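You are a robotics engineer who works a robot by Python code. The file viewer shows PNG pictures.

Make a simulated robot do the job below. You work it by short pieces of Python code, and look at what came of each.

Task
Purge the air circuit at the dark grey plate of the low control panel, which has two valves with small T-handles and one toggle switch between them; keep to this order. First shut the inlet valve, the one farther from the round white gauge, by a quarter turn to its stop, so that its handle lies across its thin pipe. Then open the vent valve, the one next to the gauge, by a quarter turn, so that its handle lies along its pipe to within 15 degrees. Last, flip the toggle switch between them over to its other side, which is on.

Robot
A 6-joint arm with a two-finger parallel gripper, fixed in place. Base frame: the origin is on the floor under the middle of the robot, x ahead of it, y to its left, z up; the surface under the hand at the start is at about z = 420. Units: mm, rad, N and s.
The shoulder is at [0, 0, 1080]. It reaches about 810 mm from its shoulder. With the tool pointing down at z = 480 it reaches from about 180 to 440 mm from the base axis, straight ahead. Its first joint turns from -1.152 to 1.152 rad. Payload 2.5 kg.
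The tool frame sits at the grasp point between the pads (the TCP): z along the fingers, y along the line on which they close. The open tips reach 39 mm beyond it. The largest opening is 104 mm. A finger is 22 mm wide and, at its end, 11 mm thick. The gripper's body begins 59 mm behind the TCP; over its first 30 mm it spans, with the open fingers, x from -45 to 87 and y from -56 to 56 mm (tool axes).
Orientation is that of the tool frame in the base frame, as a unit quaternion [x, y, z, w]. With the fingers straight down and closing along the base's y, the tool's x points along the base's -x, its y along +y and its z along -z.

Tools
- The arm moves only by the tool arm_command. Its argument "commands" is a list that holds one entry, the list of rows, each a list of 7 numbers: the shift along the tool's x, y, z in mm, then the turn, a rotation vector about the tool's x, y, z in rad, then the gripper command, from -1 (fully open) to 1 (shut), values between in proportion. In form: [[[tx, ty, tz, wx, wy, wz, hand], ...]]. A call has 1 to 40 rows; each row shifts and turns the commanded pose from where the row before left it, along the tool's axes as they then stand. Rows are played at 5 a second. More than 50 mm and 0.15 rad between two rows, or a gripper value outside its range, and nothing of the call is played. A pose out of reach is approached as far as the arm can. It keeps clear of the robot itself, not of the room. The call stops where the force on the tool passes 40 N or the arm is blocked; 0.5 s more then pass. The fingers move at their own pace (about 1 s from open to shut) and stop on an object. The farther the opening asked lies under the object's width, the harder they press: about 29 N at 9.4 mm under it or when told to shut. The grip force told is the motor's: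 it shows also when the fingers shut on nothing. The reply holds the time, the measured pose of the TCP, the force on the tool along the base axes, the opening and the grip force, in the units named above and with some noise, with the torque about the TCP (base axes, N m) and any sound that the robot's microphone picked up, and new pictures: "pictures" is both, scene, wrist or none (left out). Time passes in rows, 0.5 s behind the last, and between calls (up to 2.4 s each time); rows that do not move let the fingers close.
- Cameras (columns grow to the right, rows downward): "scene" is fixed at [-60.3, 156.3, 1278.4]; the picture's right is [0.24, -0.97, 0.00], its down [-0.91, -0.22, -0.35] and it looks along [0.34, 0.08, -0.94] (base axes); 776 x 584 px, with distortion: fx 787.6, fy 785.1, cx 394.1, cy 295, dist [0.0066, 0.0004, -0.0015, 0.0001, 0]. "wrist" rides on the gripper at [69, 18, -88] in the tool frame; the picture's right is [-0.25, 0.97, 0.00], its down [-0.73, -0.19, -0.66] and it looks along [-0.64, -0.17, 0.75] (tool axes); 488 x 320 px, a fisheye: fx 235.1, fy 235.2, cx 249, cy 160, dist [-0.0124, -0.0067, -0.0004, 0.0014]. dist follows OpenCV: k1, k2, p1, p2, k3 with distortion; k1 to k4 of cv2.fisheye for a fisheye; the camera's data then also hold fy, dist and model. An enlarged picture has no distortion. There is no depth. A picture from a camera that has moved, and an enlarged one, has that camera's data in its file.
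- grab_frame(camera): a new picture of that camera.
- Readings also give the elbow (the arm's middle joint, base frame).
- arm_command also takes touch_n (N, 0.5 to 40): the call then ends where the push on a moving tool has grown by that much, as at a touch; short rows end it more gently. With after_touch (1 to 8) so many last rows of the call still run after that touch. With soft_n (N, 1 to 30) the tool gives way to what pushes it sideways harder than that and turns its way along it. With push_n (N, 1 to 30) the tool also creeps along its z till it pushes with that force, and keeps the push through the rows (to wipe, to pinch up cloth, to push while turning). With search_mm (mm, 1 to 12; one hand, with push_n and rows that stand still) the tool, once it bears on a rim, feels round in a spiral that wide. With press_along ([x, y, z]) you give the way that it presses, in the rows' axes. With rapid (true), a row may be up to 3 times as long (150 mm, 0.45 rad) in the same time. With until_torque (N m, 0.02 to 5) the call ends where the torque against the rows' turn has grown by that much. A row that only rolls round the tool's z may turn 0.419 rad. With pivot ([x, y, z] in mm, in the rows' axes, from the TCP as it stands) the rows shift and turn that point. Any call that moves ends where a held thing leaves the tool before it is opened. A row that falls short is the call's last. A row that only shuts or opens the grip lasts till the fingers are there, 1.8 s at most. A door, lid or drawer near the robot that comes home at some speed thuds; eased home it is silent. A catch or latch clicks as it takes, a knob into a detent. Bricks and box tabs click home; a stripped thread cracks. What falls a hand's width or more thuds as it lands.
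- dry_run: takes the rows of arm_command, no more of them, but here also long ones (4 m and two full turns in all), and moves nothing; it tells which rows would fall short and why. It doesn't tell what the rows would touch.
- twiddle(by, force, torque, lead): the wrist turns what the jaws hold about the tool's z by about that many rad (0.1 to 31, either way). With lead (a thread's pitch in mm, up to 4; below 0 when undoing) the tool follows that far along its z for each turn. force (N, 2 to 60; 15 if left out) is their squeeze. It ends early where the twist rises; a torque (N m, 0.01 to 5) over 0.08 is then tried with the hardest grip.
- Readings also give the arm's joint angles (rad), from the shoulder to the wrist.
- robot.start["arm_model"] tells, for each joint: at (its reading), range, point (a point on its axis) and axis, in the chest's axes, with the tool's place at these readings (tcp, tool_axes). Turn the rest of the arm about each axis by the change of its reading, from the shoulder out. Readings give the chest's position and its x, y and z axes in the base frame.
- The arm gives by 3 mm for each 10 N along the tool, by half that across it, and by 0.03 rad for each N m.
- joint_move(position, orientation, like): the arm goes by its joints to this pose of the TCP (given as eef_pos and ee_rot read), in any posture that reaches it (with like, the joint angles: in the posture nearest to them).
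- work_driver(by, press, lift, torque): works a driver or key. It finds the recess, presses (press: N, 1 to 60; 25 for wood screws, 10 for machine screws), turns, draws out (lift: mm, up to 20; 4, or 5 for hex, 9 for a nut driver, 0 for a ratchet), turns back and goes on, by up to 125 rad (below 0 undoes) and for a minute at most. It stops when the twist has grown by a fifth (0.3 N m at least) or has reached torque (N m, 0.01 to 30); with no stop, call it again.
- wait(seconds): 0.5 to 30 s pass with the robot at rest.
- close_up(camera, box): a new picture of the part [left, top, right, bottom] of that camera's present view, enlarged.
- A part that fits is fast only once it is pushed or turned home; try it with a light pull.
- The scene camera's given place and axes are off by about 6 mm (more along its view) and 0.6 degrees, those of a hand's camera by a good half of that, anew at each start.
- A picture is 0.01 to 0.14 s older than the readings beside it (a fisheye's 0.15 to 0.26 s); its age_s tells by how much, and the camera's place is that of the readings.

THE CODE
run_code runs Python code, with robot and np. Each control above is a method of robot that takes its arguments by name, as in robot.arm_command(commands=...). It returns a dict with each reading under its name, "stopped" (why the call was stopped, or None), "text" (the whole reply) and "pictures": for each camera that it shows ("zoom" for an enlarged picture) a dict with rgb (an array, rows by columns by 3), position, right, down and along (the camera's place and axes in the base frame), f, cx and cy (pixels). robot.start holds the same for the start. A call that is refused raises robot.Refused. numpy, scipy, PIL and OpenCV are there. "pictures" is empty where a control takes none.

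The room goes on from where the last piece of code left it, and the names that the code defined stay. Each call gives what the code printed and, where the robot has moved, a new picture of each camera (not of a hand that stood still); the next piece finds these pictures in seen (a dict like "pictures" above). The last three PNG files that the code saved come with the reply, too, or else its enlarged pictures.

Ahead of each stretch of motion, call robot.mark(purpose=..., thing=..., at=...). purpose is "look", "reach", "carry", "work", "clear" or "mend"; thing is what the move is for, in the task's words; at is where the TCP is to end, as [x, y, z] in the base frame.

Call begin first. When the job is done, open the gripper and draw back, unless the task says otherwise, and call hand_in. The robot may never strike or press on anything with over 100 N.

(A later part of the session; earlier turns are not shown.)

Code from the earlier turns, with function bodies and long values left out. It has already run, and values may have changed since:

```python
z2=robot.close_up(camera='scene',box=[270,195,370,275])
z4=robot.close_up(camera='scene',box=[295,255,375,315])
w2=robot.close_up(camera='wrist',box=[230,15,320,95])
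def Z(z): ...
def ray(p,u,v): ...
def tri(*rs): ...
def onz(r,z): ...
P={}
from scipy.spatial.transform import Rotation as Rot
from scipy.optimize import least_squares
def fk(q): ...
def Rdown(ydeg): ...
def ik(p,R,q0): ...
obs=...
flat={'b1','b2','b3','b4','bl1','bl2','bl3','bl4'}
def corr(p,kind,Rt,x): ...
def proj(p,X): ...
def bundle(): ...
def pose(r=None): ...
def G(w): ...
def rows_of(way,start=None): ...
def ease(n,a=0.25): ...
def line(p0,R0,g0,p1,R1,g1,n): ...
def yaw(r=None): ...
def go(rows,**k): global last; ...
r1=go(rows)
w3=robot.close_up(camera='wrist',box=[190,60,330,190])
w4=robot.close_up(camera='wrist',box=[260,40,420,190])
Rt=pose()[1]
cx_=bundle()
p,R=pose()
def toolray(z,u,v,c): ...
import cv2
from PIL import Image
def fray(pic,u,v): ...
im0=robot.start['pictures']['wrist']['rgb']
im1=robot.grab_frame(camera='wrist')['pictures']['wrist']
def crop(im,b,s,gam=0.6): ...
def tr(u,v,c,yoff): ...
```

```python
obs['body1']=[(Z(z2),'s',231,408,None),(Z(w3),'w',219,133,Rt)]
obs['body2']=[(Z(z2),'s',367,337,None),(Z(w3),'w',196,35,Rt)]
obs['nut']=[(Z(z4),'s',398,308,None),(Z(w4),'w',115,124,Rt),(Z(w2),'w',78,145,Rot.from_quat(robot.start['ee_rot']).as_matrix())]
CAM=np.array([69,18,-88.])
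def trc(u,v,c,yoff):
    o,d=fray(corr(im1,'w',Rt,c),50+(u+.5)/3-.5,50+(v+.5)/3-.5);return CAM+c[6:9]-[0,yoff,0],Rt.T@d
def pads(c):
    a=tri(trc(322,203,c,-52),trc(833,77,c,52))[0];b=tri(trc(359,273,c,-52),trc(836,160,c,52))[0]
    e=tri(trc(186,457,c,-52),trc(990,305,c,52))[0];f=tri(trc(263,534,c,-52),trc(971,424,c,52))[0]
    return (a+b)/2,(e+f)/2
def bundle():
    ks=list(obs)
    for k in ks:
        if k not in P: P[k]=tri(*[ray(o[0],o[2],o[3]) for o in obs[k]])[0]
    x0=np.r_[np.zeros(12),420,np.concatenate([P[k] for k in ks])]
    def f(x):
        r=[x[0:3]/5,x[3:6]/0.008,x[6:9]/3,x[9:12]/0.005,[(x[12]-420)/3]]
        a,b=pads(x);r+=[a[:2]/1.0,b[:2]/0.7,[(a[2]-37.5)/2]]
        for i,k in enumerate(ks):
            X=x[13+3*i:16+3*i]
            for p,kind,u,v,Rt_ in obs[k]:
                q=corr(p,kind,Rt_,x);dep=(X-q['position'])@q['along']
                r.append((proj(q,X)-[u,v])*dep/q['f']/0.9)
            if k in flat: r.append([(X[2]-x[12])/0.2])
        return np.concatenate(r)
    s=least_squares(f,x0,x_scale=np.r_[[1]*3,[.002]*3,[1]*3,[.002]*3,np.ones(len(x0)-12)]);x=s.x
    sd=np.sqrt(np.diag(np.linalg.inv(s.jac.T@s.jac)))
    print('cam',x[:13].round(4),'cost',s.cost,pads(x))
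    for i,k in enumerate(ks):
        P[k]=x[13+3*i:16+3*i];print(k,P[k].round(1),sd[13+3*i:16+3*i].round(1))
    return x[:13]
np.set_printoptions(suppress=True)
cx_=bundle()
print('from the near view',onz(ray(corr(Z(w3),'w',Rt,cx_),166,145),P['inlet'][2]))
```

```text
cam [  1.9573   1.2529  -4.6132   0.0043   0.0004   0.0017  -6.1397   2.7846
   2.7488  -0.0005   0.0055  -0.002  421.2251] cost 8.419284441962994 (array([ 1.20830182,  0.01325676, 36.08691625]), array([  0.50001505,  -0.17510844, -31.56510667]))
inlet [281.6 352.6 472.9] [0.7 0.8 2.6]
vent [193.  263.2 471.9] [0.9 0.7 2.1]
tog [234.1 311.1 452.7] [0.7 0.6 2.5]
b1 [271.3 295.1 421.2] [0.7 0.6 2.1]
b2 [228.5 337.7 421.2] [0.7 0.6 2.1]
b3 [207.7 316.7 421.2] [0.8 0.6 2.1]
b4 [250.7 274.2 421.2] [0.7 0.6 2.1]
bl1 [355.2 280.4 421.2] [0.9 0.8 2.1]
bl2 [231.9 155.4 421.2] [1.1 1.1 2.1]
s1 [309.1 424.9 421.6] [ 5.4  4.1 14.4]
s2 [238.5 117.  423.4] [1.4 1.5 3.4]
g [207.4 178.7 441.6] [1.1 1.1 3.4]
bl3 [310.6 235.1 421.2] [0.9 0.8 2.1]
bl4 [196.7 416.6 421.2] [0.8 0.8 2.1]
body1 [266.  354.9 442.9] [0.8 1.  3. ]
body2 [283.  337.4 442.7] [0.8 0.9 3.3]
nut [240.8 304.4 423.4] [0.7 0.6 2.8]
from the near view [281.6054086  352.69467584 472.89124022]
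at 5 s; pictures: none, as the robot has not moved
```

```python
INL=np.array([281.7,352.6,475.])
robot.mark(purpose='reach',thing='inlet valve handle',at=INL.tolist())
p0,R0=pose()
r2=go(rows_of(line(p0,R0,G(44),INL,Rdown(225),G(30),8)))
w7=robot.close_up(camera='wrist',box=[175,55,315,195])
s7=robot.close_up(camera='scene',box=[250,180,370,300])
p,R=pose()
W7=corr(Z(w7),'w',R,cx_)
print(proj(W7,P['inlet']),proj(W7,[p[0],p[1],P['inlet'][2]]))
for zt in (20,25,30): print(zt,proj(W7,p+R@[10,15,zt]).round(),proj(W7,p+R@[10,-15,zt]).round())
```

```text
clock: 7.0
eef_pos: [281.4, 351.8, 482.3]
ee_rot: [0.925, -0.381, 0.0, -0.002]
ft_force: [0.2, -0.2, 0.4]
moment: [0.01, 0.0, 0.02]
opening: 29.8
finger_force: 0.1
joint angles: [-0.895, 2.059, 0.0, 0.501, -0.171, 0.67, -1.637]
elbow: [175.1, 214.1, 899.7]
out of reach, approached as far as the arm can: row 7 (row 7: joint 2 at its end (1 is at the shoulder); short by 4.0 mm and 0.0 rad)
joints allow a turn about the tool's z of: [4.538, -1.396]
chest position: [-0.3, -0.8, 1079.4]
chest axes: [[1.0, 0.0, 0.0], [0.0, 1.0, 0.0], [0.0, 0.0, 1.0]]
yaw 225.23
[225.87144834 295.02768052] [229.32295795 291.76828829]
20 [307. 181.] [125. 224.]
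25 [306. 166.] [129. 209.]
30 [304. 153.] [133. 194.]
at 7 s; pictures: scene, wrist, 021_zoom.png, 022_zoom.png
```

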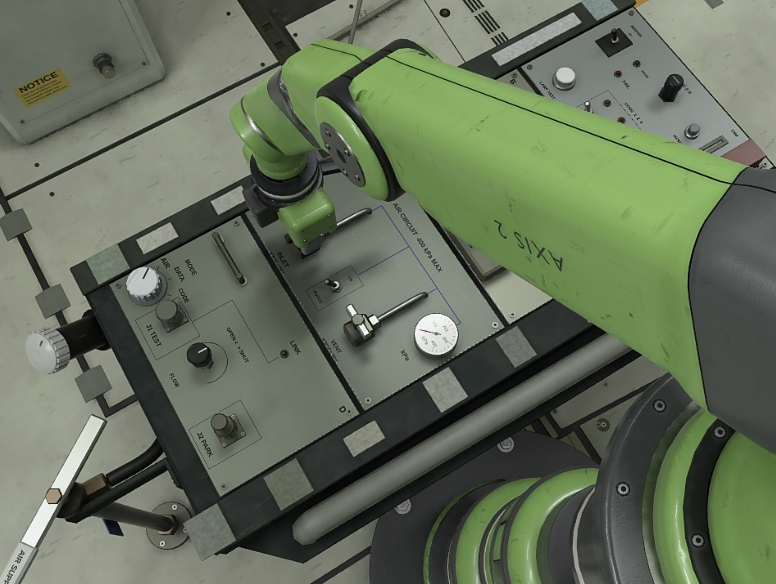

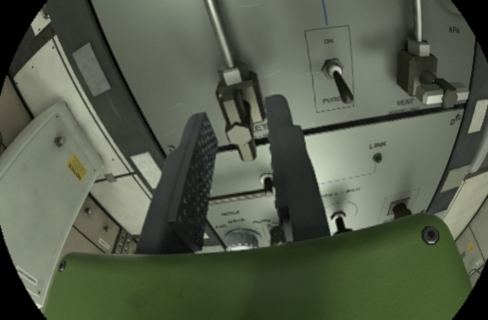

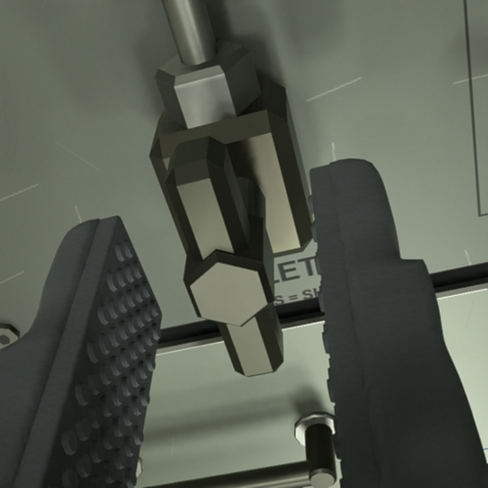

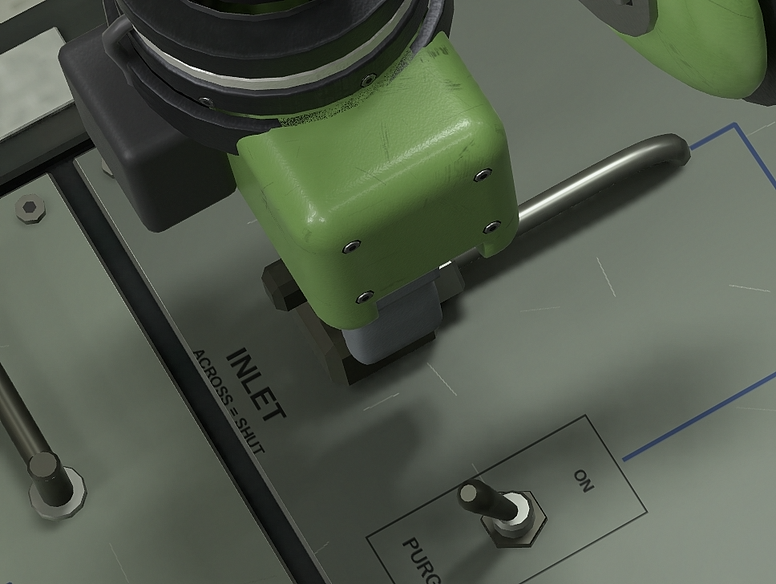

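```python
R7=pose()[1]
w8=robot.close_up(camera='wrist',box=[285,15,395,125])
obs['inlet'].append((Z(w7),'w',228,288,R7))
obs['b2'].append((Z(w7),'w',479,215,R7))
obs['body1'].append((Z(w7),'w',299,248,R7))
obs['body2'].append((Z(w7),'w',271,133,R7))
cx_=bundle()
W7=corr(Z(w7),'w',R7,cx_)
def t7(u,v,yo):
    o,d=ray(W7,u,v);return R7.T@(o-p)-[0,yo,0],R7.T@d
print('tip',tri(t7(119,216,-14.9),t7(311,169,14.9)))
print('hub in tool',R7.T@(onz(ray(W7,228,288),P['inlet'][2])-p))
print(robot.dry_run(commands=[[[0,0,0,0,0,0,1]]+[[0,0,0,0,0,0.12,1]]*15])['text'])
```

```text
cam [  1.8524   1.1429  -4.6772   0.0043   0.0005   0.0018  -6.1325   2.6138
   2.6795  -0.001    0.0057  -0.0021 421.0281] cost 9.206608120422846 (array([ 1.24417201, -0.08095254, 36.05584845]), array([  0.51478857,  -0.3018293 , -31.59975045]))
inlet [281.7 352.7 471.9] [0.6 0.7 2.1]
vent [192.9 263.1 471.8] [0.8 0.7 2. ]
tog [234.1 311.1 452.4] [0.7 0.6 2.4]
b1 [271.3 295.1 421. ] [0.6 0.6 1.9]
b2 [228.3 337.7 421. ] [0.6 0.5 1.9]
b3 [207.6 316.8 421. ] [0.7 0.6 1.9]
b4 [250.7 274.1 421. ] [0.7 0.6 1.9]
bl1 [355.2 280.4 421. ] [0.9 0.8 1.9]
bl2 [231.8 155.3 421. ] [1.1 1.  1.9]
s1 [309.4 425.3 420.5] [ 5.4  4.1 14.2]
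s2 [238.5 116.9 423.2] [1.3 1.4 3.3]
g [207.3 178.6 441.5] [1.1 1.1 3.3]
bl3 [310.5 235.1 421. ] [0.9 0.8 1.9]
bl4 [196.6 416.7 421. ] [0.8 0.8 1.9]
body1 [265.8 354.8 442.9] [0.7 0.9 2.4]
body2 [282.8 337.4 443.1] [0.6 0.8 2.7]
nut [240.8 304.5 423.1] [0.7 0.6 2.6]
tip (array([14.15747052,  1.21933064, 14.78590888]), [array([-0.1,  0. , -0. ]), array([ 0.1, -0. ,  0. ])])
hub in tool [ 0.10820418 -0.31915939 10.41836406]
every row is in reach
at 7 s; pictures: scene, wrist, 024_zoom.png
```

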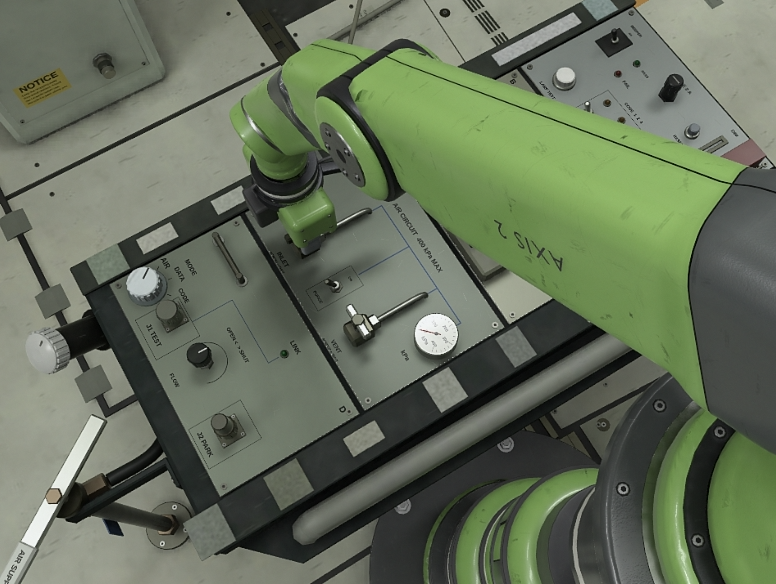

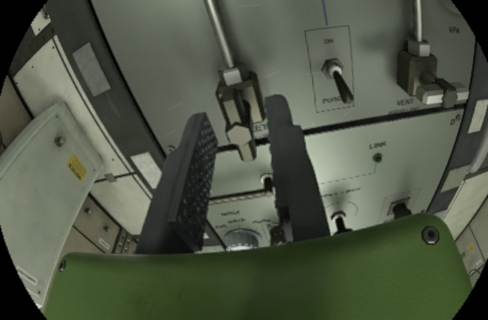

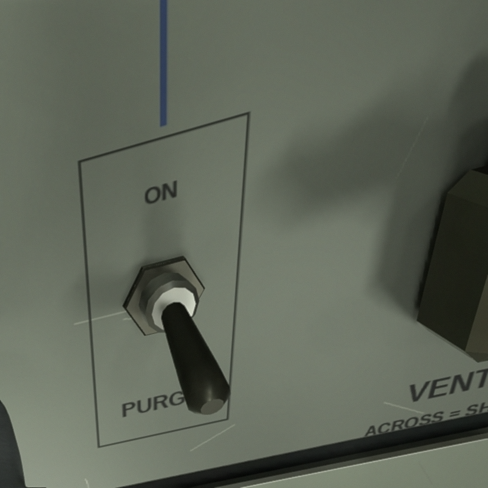

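```python
robot.mark(purpose='reach',thing='inlet valve handle',at=pose()[0].tolist())
r3=go([[0,0,0,0,0,0,1]])
w9=robot.close_up(camera='wrist',box=[175,55,315,195])
```

```text
clock: 7.8
eef_pos: [281.4, 351.7, 482.2]
ee_rot: [0.925, -0.381, 0.0, -0.002]
ft_force: [0.5, -0.9, -0.3]
mean force: [-0.11, -0.07, -0.03]
moment: [0.02, 0.03, 0.0]
opening: 14.8
finger_force: 28.6
joint angles: [-0.895, 2.059, 0.0, 0.501, -0.171, 0.67, -1.637]
elbow: [175.1, 214.1, 899.7]
joints allow a turn about the tool's z of: [4.538, -1.396]
chest position: [-0.3, -0.8, 1079.4]
chest axes: [[1.0, 0.0, 0.0], [0.0, 1.0, 0.0], [0.0, 0.0, 1.0]]
yaw 225.23
at 8 s; pictures: scene, wrist, 028_zoom.png
```

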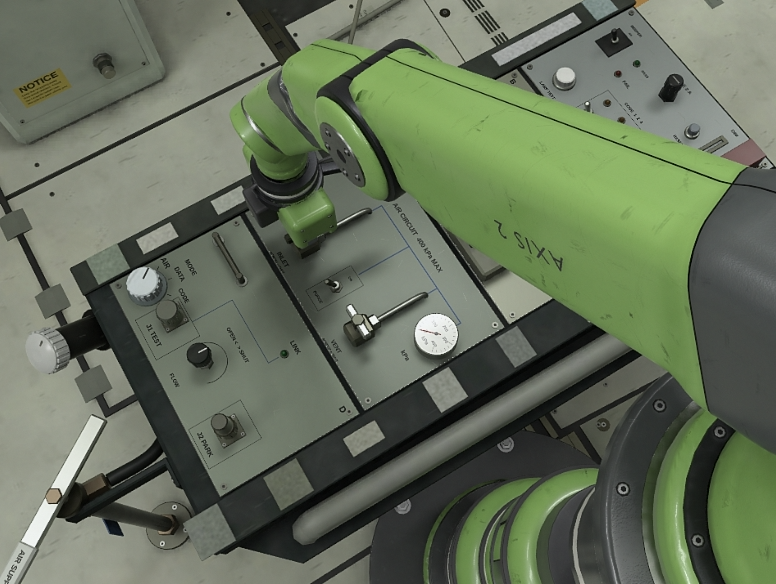

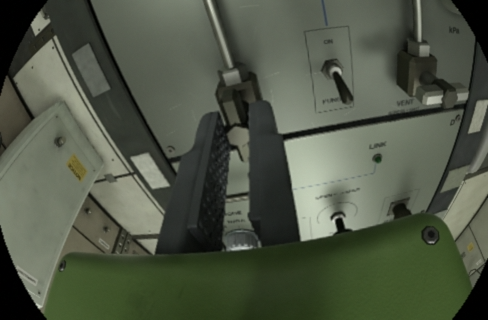

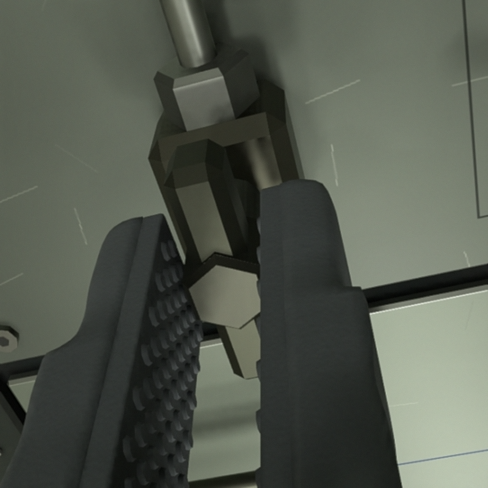

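```python
robot.mark(purpose='work',thing='inlet valve handle',at=pose()[0].tolist())
st=np.diff(np.r_[0,ease(18,0.3)])*1.571
r4=go([[0,0,0,0,0,float(s),1] for s in st],until_torque=0.4)
w10=robot.close_up(camera='wrist',box=[175,55,315,195])
s8=robot.close_up(camera='scene',box=[250,180,370,300])
```

```text
clock: 11.7
eef_pos: [281.0, 351.8, 482.2]
ee_rot: [-0.385, 0.923, -0.001, 0.001]
ft_force: [-0.3, -0.9, -0.1]
moment: [-0.02, 0.02, 0.13]
opening: 14.8
finger_force: 28.6
joint angles: [-0.897, 2.061, 0.0, 0.496, -0.178, 0.677, -0.063]
elbow: [175.1, 214.1, 899.7]
joints allow a turn about the tool's z of: [2.967, -2.967]
chest position: [-0.3, -0.8, 1079.4]
chest axes: [[1.0, 0.0, 0.0], [0.0, 1.0, 0.0], [0.0, 0.0, 1.0]]
yaw 135.28
at 12 s; pictures: scene, wrist, 031_zoom.png, 032_zoom.png
```

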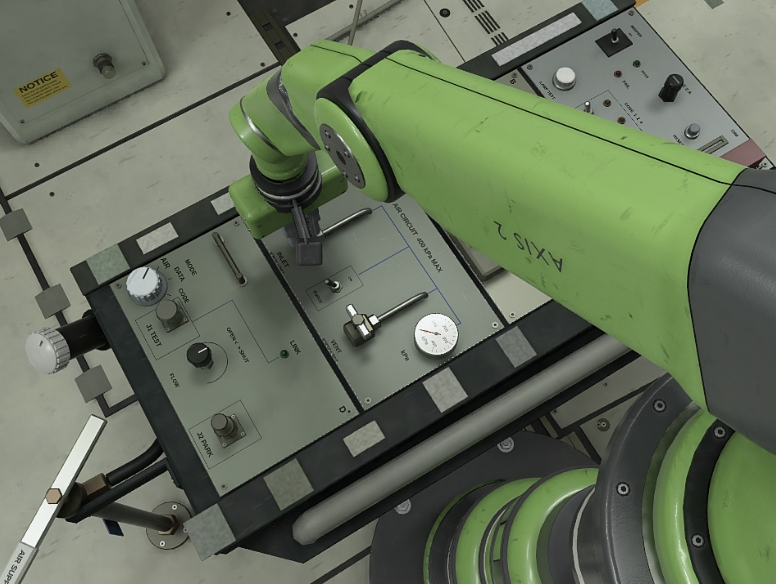

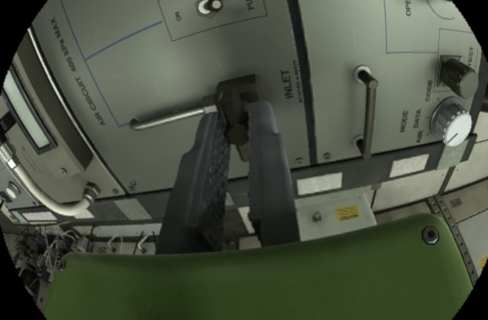

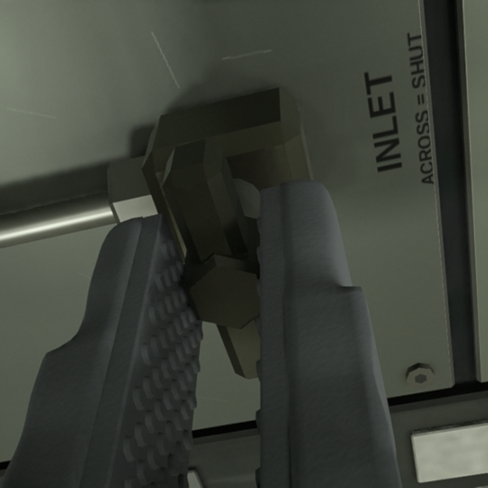

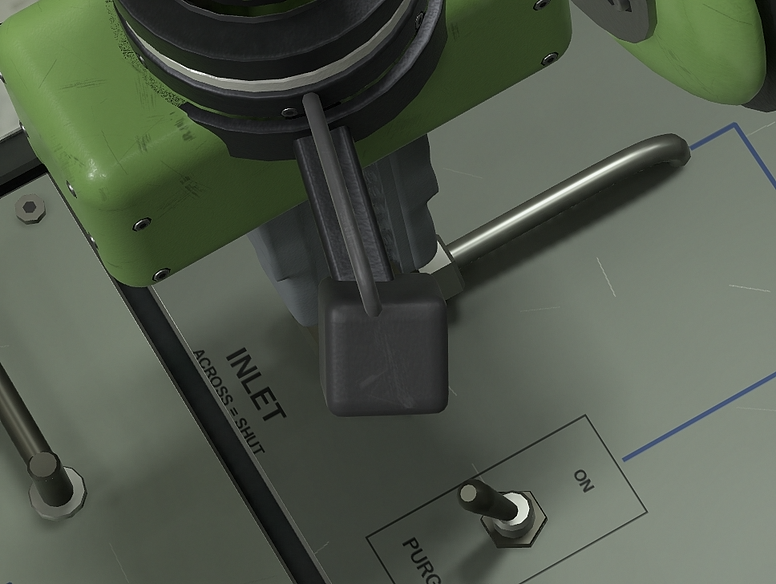

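```python
r5=go([[0,0,0,0,0,0.016,1]]*6,until_torque=0.12)
w11=robot.close_up(camera='wrist',box=[175,55,315,195])
```

```text
clock: 13.9
eef_pos: [281.0, 351.8, 482.2]
ee_rot: [-0.341, 0.94, 0.001, 0.001]
ft_force: [0.3, -0.5, -0.8]
moment: [0.01, 0.01, 0.22]
opening: 14.8
finger_force: 28.7
joint angles: [-0.897, 2.061, 0.0, 0.496, -0.176, 0.677, 0.028]
elbow: [173.4, 217.5, 899.7]
joints allow a turn about the tool's z of: [2.967, -2.967]
chest position: [-0.3, -0.8, 1079.4]
chest axes: [[1.0, 0.0, 0.0], [0.0, 1.0, 0.0], [0.0, 0.0, 1.0]]
yaw 129.88
at 14 s; pictures: scene, wrist, 035_zoom.png
```

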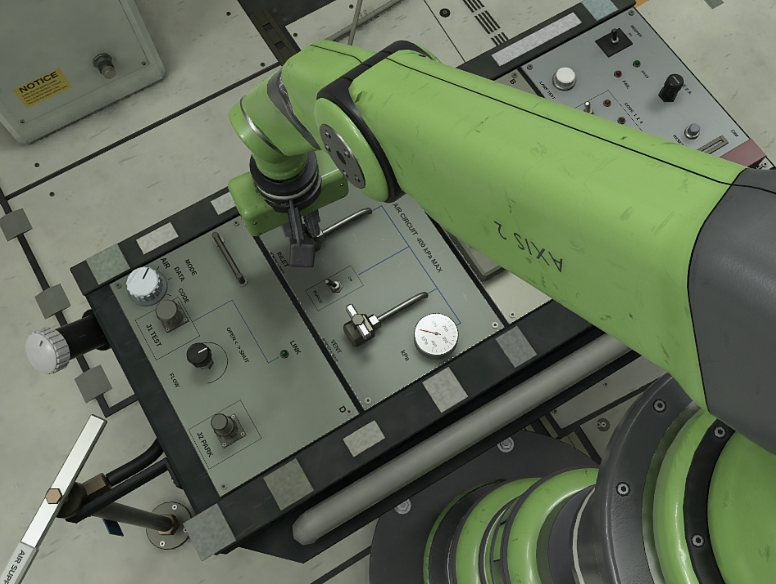

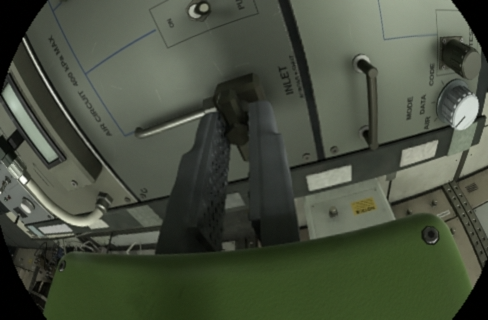

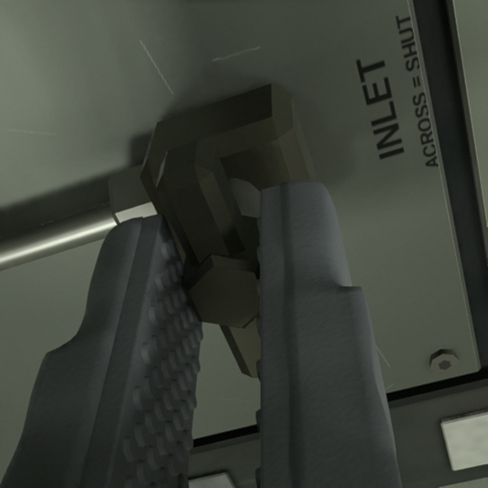

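```python
def rect(pic,c,z,half=30,s=8,gam=0.5):
    e1=np.array([1,-1,0])/2**.5;e2=np.array([-1,-1,0])/2**.5
    g=(np.arange(2*half*s)-half*s)/s
    X=np.array([c[0],c[1],z])+g[None,:,None]*e1+g[:,None,None]*e2-pic['position']
    zz=X@pic['along'];u=pic['cx']+pic['f']*(X@pic['right'])/zz;v=pic['cy']+pic['f']*(X@pic['down'])/zz
    o=cv2.remap(np.asarray(pic['rgb'],np.uint8),u.astype(np.float32),v.astype(np.float32),cv2.INTER_CUBIC)
    o=(255*(o/255.)**gam).astype(np.uint8);o[::4,half*s]=[255,0,0];o[half*s,::4]=[255,0,0];return o
ims=[rect(corr(Z(z),'w',pose(r)[1],cx_),P['inlet'],469.5) for z,r in((w9,r3),(w10,r4),(w11,r5))]
a=np.hstack(ims).astype(float);Image.fromarray(np.clip((a-50)*2.2,0,255).astype(np.uint8)).save('c.png')
```

```text
at 14 s; pictures: c.png
```

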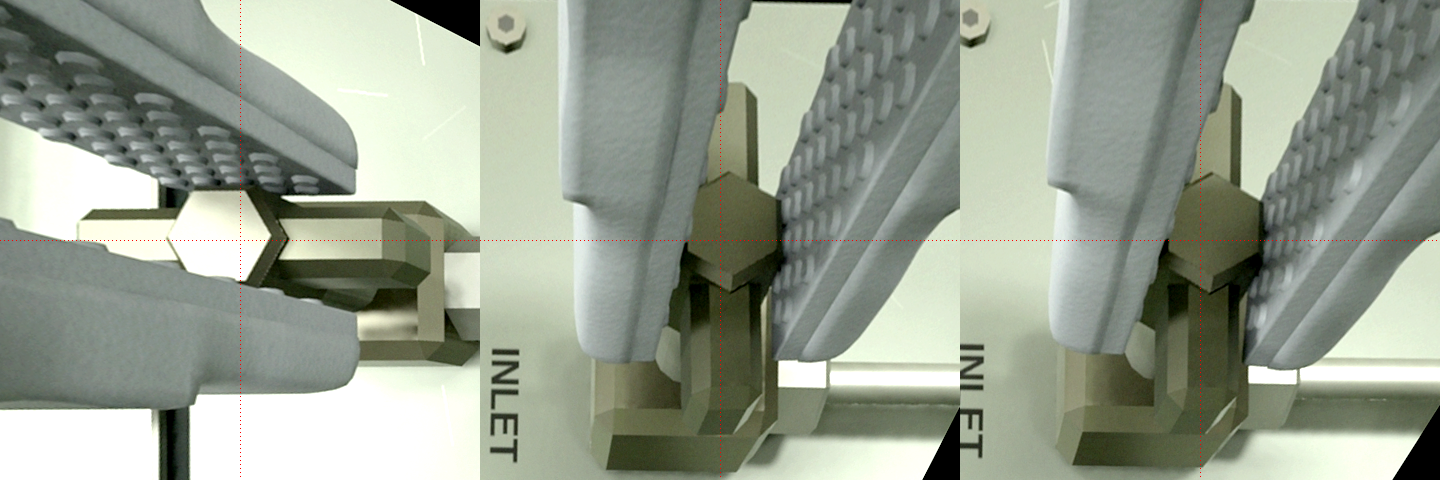

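```python
def bez(pts,R0,R1,g0,g1,n):
    pts=np.array(pts,float);t=np.linspace(0,1,400)
    from math import comb
    m=len(pts)-1;C=sum(comb(m,i)*((1-t)**(m-i)*t**i)[:,None]*pts[i] for i in range(m+1))
    L=np.r_[0,np.cumsum(np.linalg.norm(np.diff(C,axis=0),axis=1))];L/=L[-1]
    rv=Rot.from_matrix(R0.T@R1).as_rotvec()
    return [(np.array([np.interp(s,L,C[:,k]) for k in range(3)]),R0@Rot.from_rotvec(rv*s).as_matrix(),g0+(g1-g0)*s) for s in ease(n)]
VEN=np.array([192.7,262.6,478.])
p0,R0=pose();up=p0+[0,0,24]
way1=[(p0,R0,G(32))]+line(p0,R0,G(32),up,Rdown(132),G(32),3)
def way2f(p,R): return bez([p,p+[-20,-20,12],VEN+[0,0,55],VEN+[0,0,45],VEN],R,Rdown(135.2),G(32),G(32),14)
for w in way2f(up,Rdown(132)): print(w[0].round(1))
d=robot.dry_run(commands=[rows_of(way1+way2f(up,Rdown(132))+[(VEN,Rdown(228),1)])]);print(d['text'])
if 'every row is in reach' in d['text']:
    robot.mark(purpose='clear',thing='inlet valve handle',at=up.tolist())
    go(rows_of(way1))
    robot.mark(purpose='reach',thing='vent valve handle',at=VEN.tolist())
    r6=go(rows_of(way2f(*pose())))
    w12=robot.close_up(camera='wrist',box=[175,55,315,195])
    p,R=pose();W12=corr(Z(w12),'w',R,cx_)
    print(proj(W12,P['vent']),proj(W12,[p[0],p[1],P['vent'][2]]))
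```

```text
[279.6 350.4 507. ]
[275.3 346.1 509.1]
[268.  338.7 512. ]
[257.7 328.3 515.4]
[247.3 317.8 518.1]
[236.8 307.3 520.2]
[226.3 296.6 521.6]
[215.7 285.9 521.7]
[205.3 275.4 519.4]
[196.6 266.6 511.3]
[193.2 263.1 497.3]
[192.7 262.6 486.6]
[192.7 262.6 480.1]
[192.7 262.6 478. ]
every row is in reach
clock: 15.3
eef_pos: [281.2, 352.2, 506.2]
ee_rot: [-0.356, 0.934, 0.0, 0.003]
ft_force: [-0.6, -1.3, 0.1]
moment: [0.0, -0.01, -0.03]
opening: 31.6
finger_force: 0.0
joint angles: [-0.897, 1.923, 0.0, 0.737, -0.143, 0.557, 0.03]
elbow: [189.2, 234.8, 940.7]
joints allow a turn about the tool's z of: [2.967, -2.967]
chest position: [-0.3, -0.8, 1079.4]
chest axes: [[1.0, 0.0, 0.0], [0.0, 1.0, 0.0], [0.0, 0.0, 1.0]]
yaw 131.73
clock: 18.5
eef_pos: [192.3, 261.9, 478.2]
ee_rot: [-0.38, 0.925, -0.001, -0.002]
ft_force: [-0.2, -0.1, -0.6]
moment: [0.0, -0.02, 0.01]
opening: 31.6
finger_force: 0.1
joint angles: [-0.939, 1.869, 0.0, 1.304, -0.021, -0.03, 0.194]
elbow: [181.9, 246.9, 959.1]
joints allow a turn about the tool's z of: [3.142, -3.665]
chest position: [-0.3, -0.8, 1079.4]
chest axes: [[1.0, 0.0, 0.0], [0.0, 1.0, 0.0], [0.0, 0.0, 1.0]]
yaw 134.67
[235.07127051 308.90920972] [230.01006496 302.80952235]
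at 19 s; pictures: scene, wrist, 040_zoom.png
```

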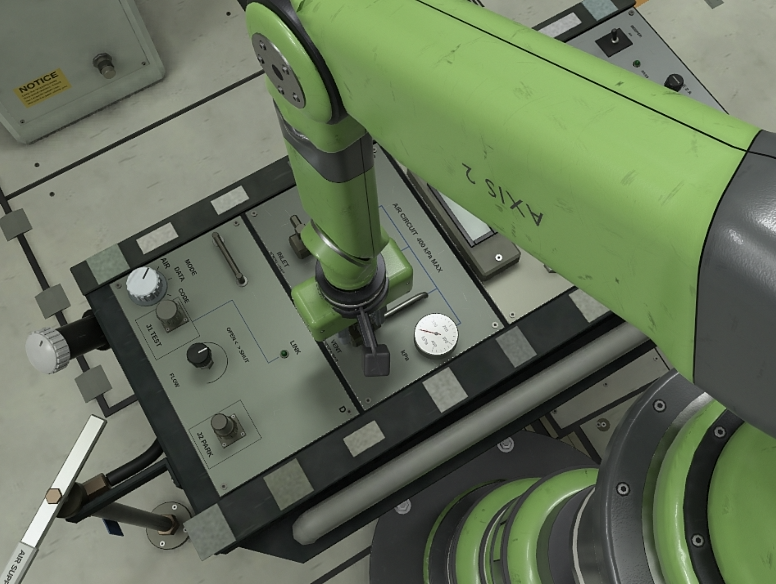

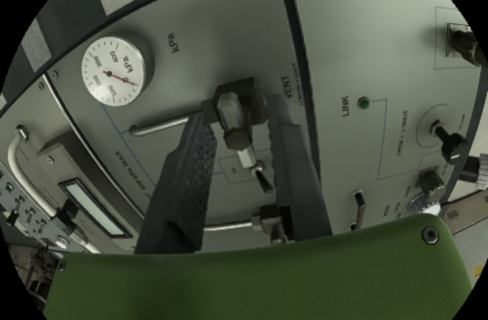

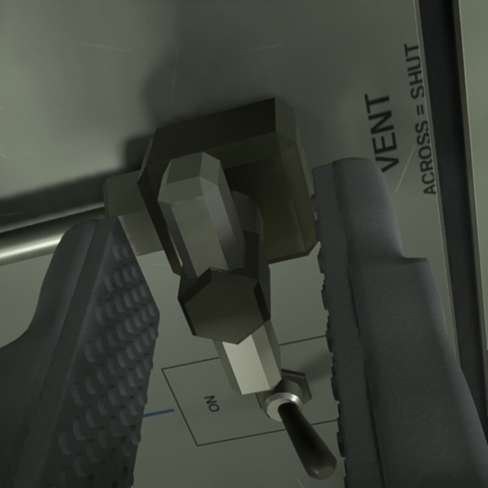

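```python
off=R.T@(onz(ray(W12,222,305),P['vent'][2])-p)-[0.1,-0.3,0];print(off)
r7=go([[float(off[0]),float(off[1]),0,0,0,-0.007,G(22)],[0,0,0,0,0,0,1]])
st=-np.diff(np.r_[0,ease(18,0.3)])*1.59
rows=[[0,0,0,0,0,float(s),1] for s in st]
d=robot.dry_run(commands=[rows]);print(d['text'])
if 12<r7['opening']<17 and np.linalg.norm(r7['ft_force'])<8 and 'every row' in d['text']:
    robot.mark(purpose='work',thing='vent valve handle',at=pose()[0].tolist())
    r8=go(rows,until_torque=0.35)
w13=robot.close_up(camera='wrist',box=[175,55,315,195])
w14=robot.close_up(camera='wrist',box=[80,50,200,170])
Image.fromarray(rect(corr(Z(w13),'w',pose()[1],cx_),P['vent'],469.5,gam=.7)).save('c.png')
Image.fromarray(np.asarray(Z(w14)['rgb'],np.uint8)).save('d.png')
```

```text
[-0.21708402 -0.99288022  6.44091773]
clock: 19.2
eef_pos: [191.9, 262.5, 477.5]
ee_rot: [-0.385, 0.923, 0.0, -0.002]
ft_force: [-2.9, 3.3, -0.1]
moment: [0.01, 0.11, -0.05]
opening: 14.8
finger_force: 29.2
joint angles: [-0.939, 1.871, 0.0, 1.3, -0.031, -0.028, 0.194]
elbow: [181.1, 248.4, 959.9]
joints allow a turn about the tool's z of: [3.316, -3.665]
chest position: [-0.3, -0.7, 1079.4]
chest axes: [[1.0, 0.0, 0.0], [0.0, 1.0, -0.0001], [0.0, 0.0001, 1.0]]
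yaw 135.28
every row is in reach
clock: 23.1
eef_pos: [192.9, 262.1, 477.4]
ee_rot: [0.928, -0.371, -0.004, 0.002]
ft_force: [-3.8, 2.2, 0.0]
moment: [0.12, 0.05, -0.11]
opening: 15.1
finger_force: 29.2
joint angles: [-0.934, 1.871, 0.0, 1.297, -0.253, -0.026, -1.182]
elbow: [185.2, 245.4, 955.5]
joints allow a turn about the tool's z of: [4.712, -2.094]
chest position: [-0.3, -0.8, 1079.4]
chest axes: [[1.0, 0.0, 0.0], [0.0, 1.0, 0.0], [0.0, 0.0, 1.0]]
yaw 226.42
at 23 s; pictures: scene, wrist, c.png, d.png
```

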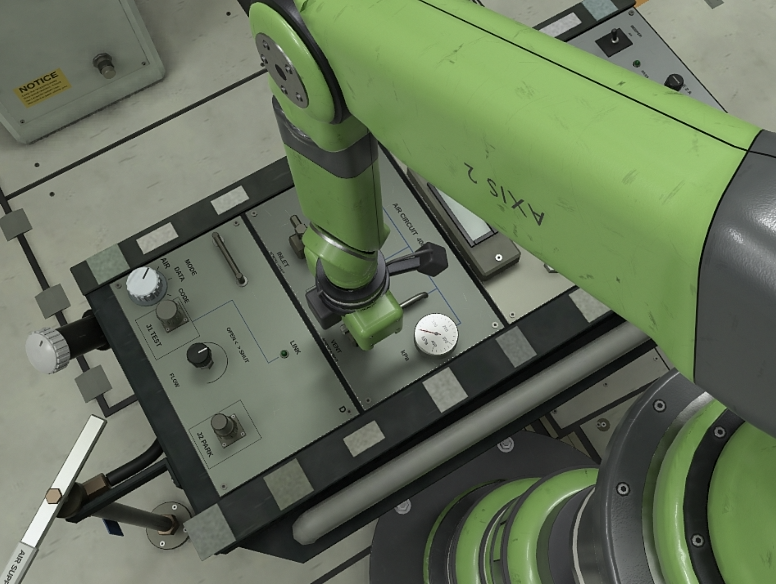

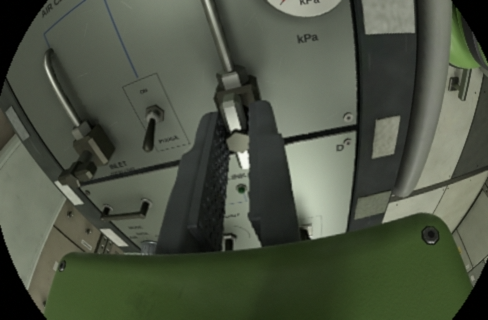

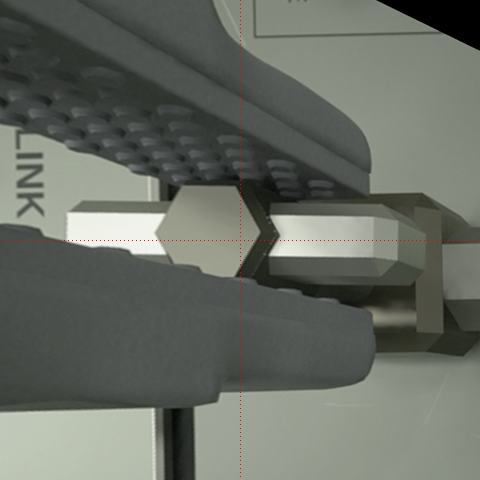

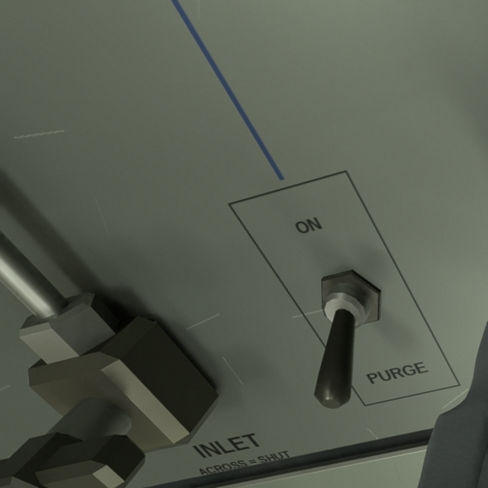

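```python
R14=pose()[1]
obs['bush']=[(Z(z4),'s',394,287,None)]
for k,uv8,uv14 in [('tog',(211,407),(331,403)),('nut',(164,296),(351,297)),('bush',(171,305),(344,308)),('b1',(79,161),(229,204)),('b4',(249,113),(347,171)),('b2',(99,446),(365,405)),('b3',(229,419),(459,385))]:
    obs[k]+= [(Z(w8),'w',*uv8,R7),(Z(w14),'w',*uv14,R14)]
obs['vent'].append((Z(w12),'w',222,305,pose(r6)[1]))
obs['tog'].append((Z(w12),'w',324,472,pose(r6)[1]))
obs['bush'].append((Z(w12),'w',284,407,pose(r6)[1]))
cx_=bundle()
d=P['tog']-P['nut'];print(d,np.hypot(*d[:2]),np.degrees(np.arctan2(d[1],d[0])))
# tip depth against opening, from the pad's +x corner taken at x=10
for z,r,uvs in ((w3,r1,[(294,151)]),(w7,r2,[(119,216),(311,169)]),(w9,r3,[(162,214),(260,190)])):
    p,R=pose(r);W=corr(Z(z),'w',R,cx_)
    for uv in uvs:
        d=R.T@ray(W,*uv)[1];o=CAM+cx_[6:9];print(r['opening'],(o+d*(10-o[0])/d[0]).round(1))
for uv in [(322,203),(833,77)]:
    o,d=trc(*uv,cx_,0);print(104,(o+d*(10-o[0])/d[0]).round(1))
```

```text
cam [  1.2369   0.8437  -5.531    0.0065   0.0011  -0.0042  -5.7583   4.4345
   2.7866   0.0029   0.0055   0.0068 421.6723] cost 26.32165766352024 (array([ 1.84060329,  0.59697979, 35.92772471]), array([  1.21076431,   0.50613655, -31.72270386]))
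inlet [281.5 352.  471.6] [0.5 0.7 2. ]
vent [192.3 262.8 471.1] [0.5 0.5 1.7]
tog [233.5 310.6 452.7] [0.5 0.4 1.6]
b1 [270.5 294.7 421.7] [0.5 0.4 1.5]
b2 [227.9 337.3 421.7] [0.5 0.4 1.5]
b3 [207.  316.6 421.7] [0.5 0.5 1.5]
b4 [249.7 273.9 421.7] [0.5 0.4 1.5]
bl1 [354.2 279.3 421.7] [0.8 0.8 1.5]
bl2 [230.  155.2 421.7] [0.8 0.8 1.5]
s1 [309.9 424.5 420.2] [ 5.2  3.9 13.8]
s2 [236.3 116.8 424.1] [1.1 1.2 3.2]
g [205.8 178.6 441.6] [0.9 1.  3.2]
bl3 [309.3 234.3 421.7] [0.8 0.8 1.5]
bl4 [197.1 416.5 421.7] [0.6 0.6 1.5]
body1 [265.7 354.2 442.7] [0.6 0.8 2.2]
body2 [282.5 336.6 442.8] [0.6 0.8 2.5]
nut [240.2 304.1 423. ] [0.5 0.5 1.8]
bush [240.4 303.7 428.5] [0.6 0.6 1.7]
[-6.66035388  6.52174462 29.70728513] 9.32166651647867 135.60244070320994
43.6 [10.  23.1 28.4]
29.8 [ 10.  -16.9  26.2]
29.8 [10.  16.4 26.2]
14.8 [10.  -8.8 23.1]
14.8 [10.   7.9 23.2]
104 [ 10.  -52.7  38.1]
104 [10.  53.8 38.6]
at 23 s; pictures: none, as the robot has not moved
```

```python
e1=np.array([1,-1,0])/2**.5
TB=np.array([240.2,303.9,462.])
T0=TB-31*e1
p0,R0=pose();up=p0+[0,0,29]
way1=[(p0,R0,G(30))]+line(p0,R0,G(30),up,Rdown(225.5),G(30),3)
def way2f(p,R):
    w=bez([p,p+[3,6,12],T0+[0,0,62],T0+[0,0,45],T0],R,Rdown(225.2),0,0,12)
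    return [(a,b,min(1,G(30)+(1-G(30))*(i+1)/5)) for i,(a,b,_) in enumerate(w)]
for w in way2f(up,Rdown(225.5)): print(w[0].round(1),round(w[2],2))
d=robot.dry_run(commands=[rows_of(way1+way2f(up,Rdown(225.5))+[(TB-8*e1,Rdown(225.2),1)])]);print(d['text'])
if 'every row is in reach' in d['text']:
    robot.mark(purpose='clear',thing='vent valve handle',at=up.tolist())
    go(rows_of(way1))
    robot.mark(purpose='reach',thing='toggle switch',at=T0.tolist())
    r9=go(rows_of(way2f(*pose())))
    w15=robot.close_up(camera='wrist',box=[165,25,305,165])
    s9=robot.close_up(camera='scene',box=[260,200,440,360])
    p,R=pose();W15=corr(Z(w15),'w',R,cx_)
    print(proj(W15,P['tog']),R.T@(P['tog']-p))
```

```text
[193.4 263.3 508. ] 0.54
[195.5 268.1 511.2] 0.65
[199.1 277.2 514.2] 0.77
[203.7 288.5 515.8] 0.88
[208.2 299.9 515.3] 1
[212.5 310.9 511.8] 1
[215.8 319.5 503.9] 1
[217.6 324.  492.7] 1
[218.2 325.5 480.5] 1
[218.3 325.8 470.2] 1
[218.3 325.8 464.1] 1
[218.3 325.8 462. ] 1
every row is in reach
clock: 25.6
eef_pos: [193.0, 261.9, 507.3]
ee_rot: [0.926, -0.377, 0.002, 0.0]
ft_force: [-0.5, -0.6, -0.3]
moment: [-0.01, -0.01, 0.01]
opening: 29.6
finger_force: 0.0
joint angles: [-0.939, 1.775, 0.0, 1.438, 0.103, -0.084, -1.491]
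elbow: [190.0, 254.3, 987.1]
joints allow a turn about the tool's z of: [4.538, -1.571]
chest position: [-0.3, -0.8, 1079.4]
chest axes: [[1.0, 0.0, 0.0], [0.0, 1.0, 0.0], [0.0, 0.0, 1.0]]
yaw 225.69
clock: 28.5
eef_pos: [217.9, 325.3, 461.7]
ee_rot: [0.924, -0.381, 0.0, -0.002]
ft_force: [-0.1, 0.3, -0.1]
moment: [0.02, 0.0, -0.01]
opening: 0.0
finger_force: 28.2
joint angles: [-0.981, 1.984, 0.0, 0.881, -0.08, 0.314, -1.457]
elbow: [164.3, 243.8, 923.3]
joints allow a turn about the tool's z of: [4.363, -1.571]
chest position: [-0.3, -0.8, 1079.4]
chest axes: [[1.0, 0.0, 0.0], [0.0, 1.0, 0.0], [0.0, 0.0, 1.0]]
yaw 225.18
[229.74448762 284.27884963] [21.47353004 -0.57086447  8.97516587]
at 28 s; pictures: scene, wrist, 051_zoom.png, 052_zoom.png
```

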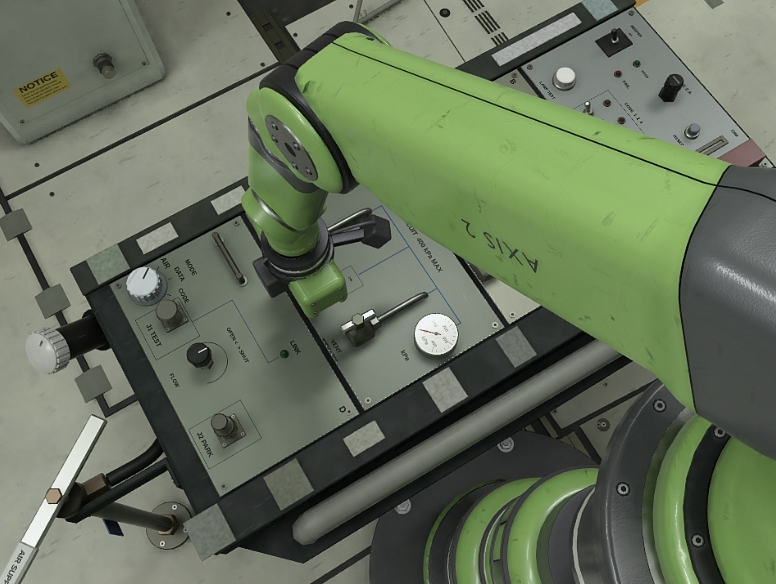

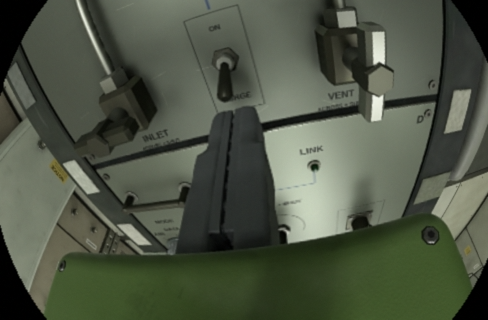

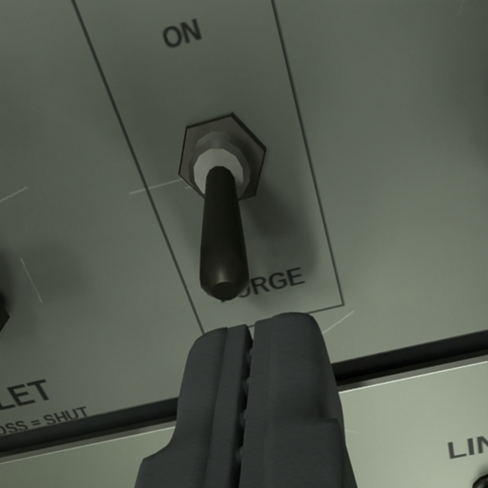

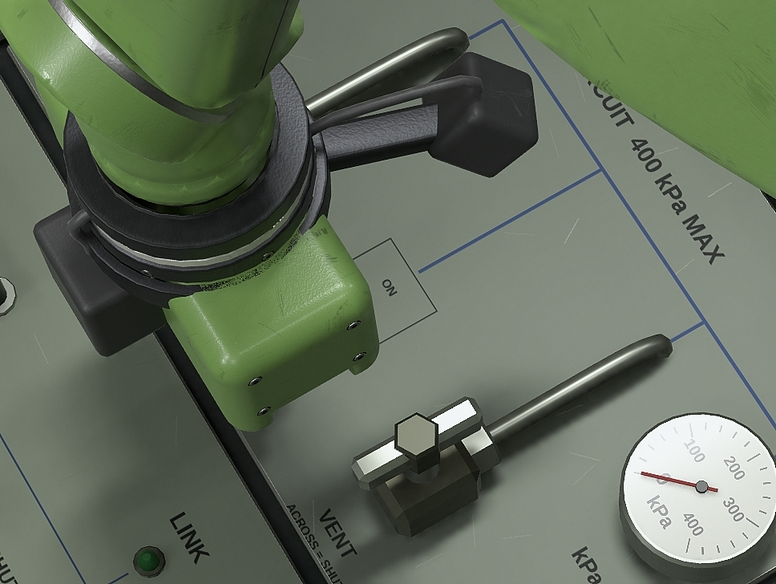

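```python
p,R=pose()
robot.mark(purpose='work',thing='toggle switch',at=(p+R@[20.5,-0.7,0]).tolist())
st=np.diff(np.r_[0,ease(9,0.3)])
r10=go([[float(20.5*s),float(-0.7*s),0,0,0,0,1] for s in st],touch_n=12)
w16=robot.close_up(camera='wrist',box=[165,25,305,165])
p,R=pose();W16=corr(Z(w16),'w',R,cx_)
ON=P['tog']+18.6*e1
print('tip if on',proj(W16,ON),'upright',proj(W16,P['tog']+9.3*e1+[0,0,1.6]))
```

```text
clock: 30.6
eef_pos: [233.0, 310.7, 463.0]
ee_rot: [0.924, -0.381, 0.0, -0.002]
ft_force: [0.5, 0.2, -0.4]
moment: [0.02, 0.01, 0.0]
opening: 0.0
finger_force: 29.0
joint angles: [-0.929, 1.977, 0.0, 0.904, -0.075, 0.297, -1.504]
elbow: [175.8, 234.0, 925.3]
joints allow a turn about the tool's z of: [4.538, -1.396]
chest position: [-0.3, -0.8, 1079.4]
chest axes: [[1.0, 0.0, 0.0], [0.0, 1.0, 0.0], [0.0, 0.0, 1.0]]
heard: click
yaw 225.18
tip if on [225.974611   298.01597825] upright [244.1287349  355.55880066]
at 31 s; pictures: scene, wrist, 055_zoom.png
```

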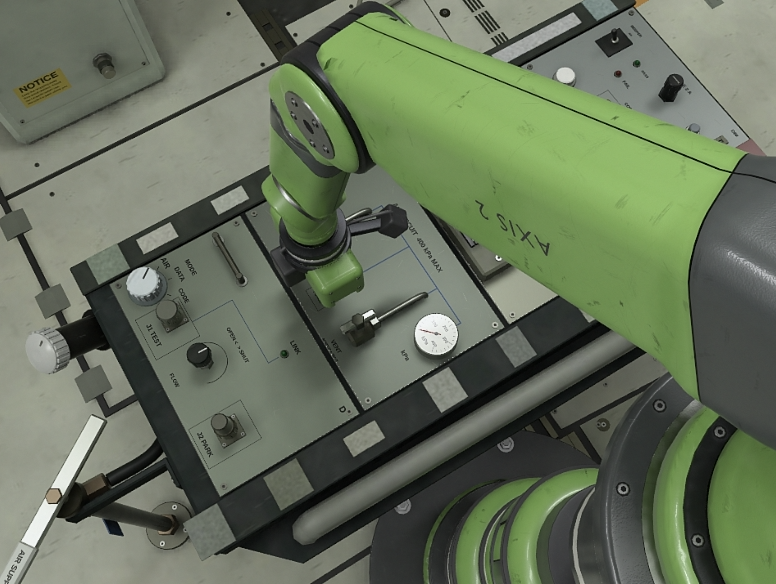

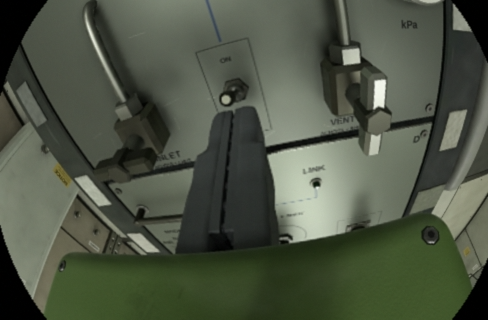

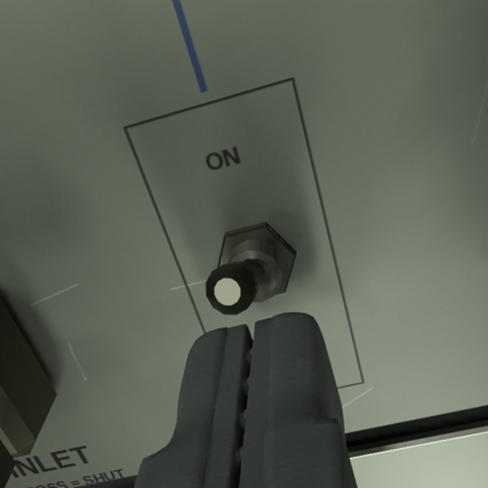

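```python
p0,R0=pose();top=p0-10*e1+[0,0,190]
robot.mark(purpose='clear',thing='toggle switch',at=top.tolist())
w=[(a,b,float(np.clip(1-2*(a[2]-515)/125,-1,1))) for a,b,_ in line(p0,R0,1,top,R0,1,12)]
r11=go(rows_of(w))
s10=robot.close_up(camera='scene',box=[260,190,470,370])
w17=robot.close_up(camera='wrist',box=[140,0,320,110])
S=corr(Z(s10),'s',None,cx_)
Image.fromarray(np.asarray(Z(s10)['rgb'],np.uint8)).save('e.png')
Image.fromarray(np.asarray(Z(w17)['rgb'],np.uint8)).save('f.png')
Image.fromarray(np.hstack([rect(S,P['inlet'],469.5,gam=.7),rect(S,P['nut'],452.7,gam=.7),rect(S,P['vent'],469.5,gam=.7)])).save('g.png')
```

```text
clock: 33.3
eef_pos: [225.9, 319.2, 651.5]
ee_rot: [0.924, -0.381, -0.001, -0.002]
ft_force: [0.5, 0.3, 0.3]
moment: [-0.01, 0.0, -0.01]
opening: 104.0
finger_force: 0.0
joint angles: [-0.951, 1.354, 0.0, 1.655, -0.007, 0.15, -1.477]
elbow: [192.1, 268.6, 1123.9]
joints allow a turn about the tool's z of: [4.538, -1.571]
chest position: [-0.3, -0.8, 1079.4]
chest axes: [[1.0, 0.0, 0.0], [0.0, 1.0, 0.0], [0.0, 0.0, 1.0]]
yaw 225.18
at 33 s; pictures: scene, wrist, e.png, f.png, g.png
```

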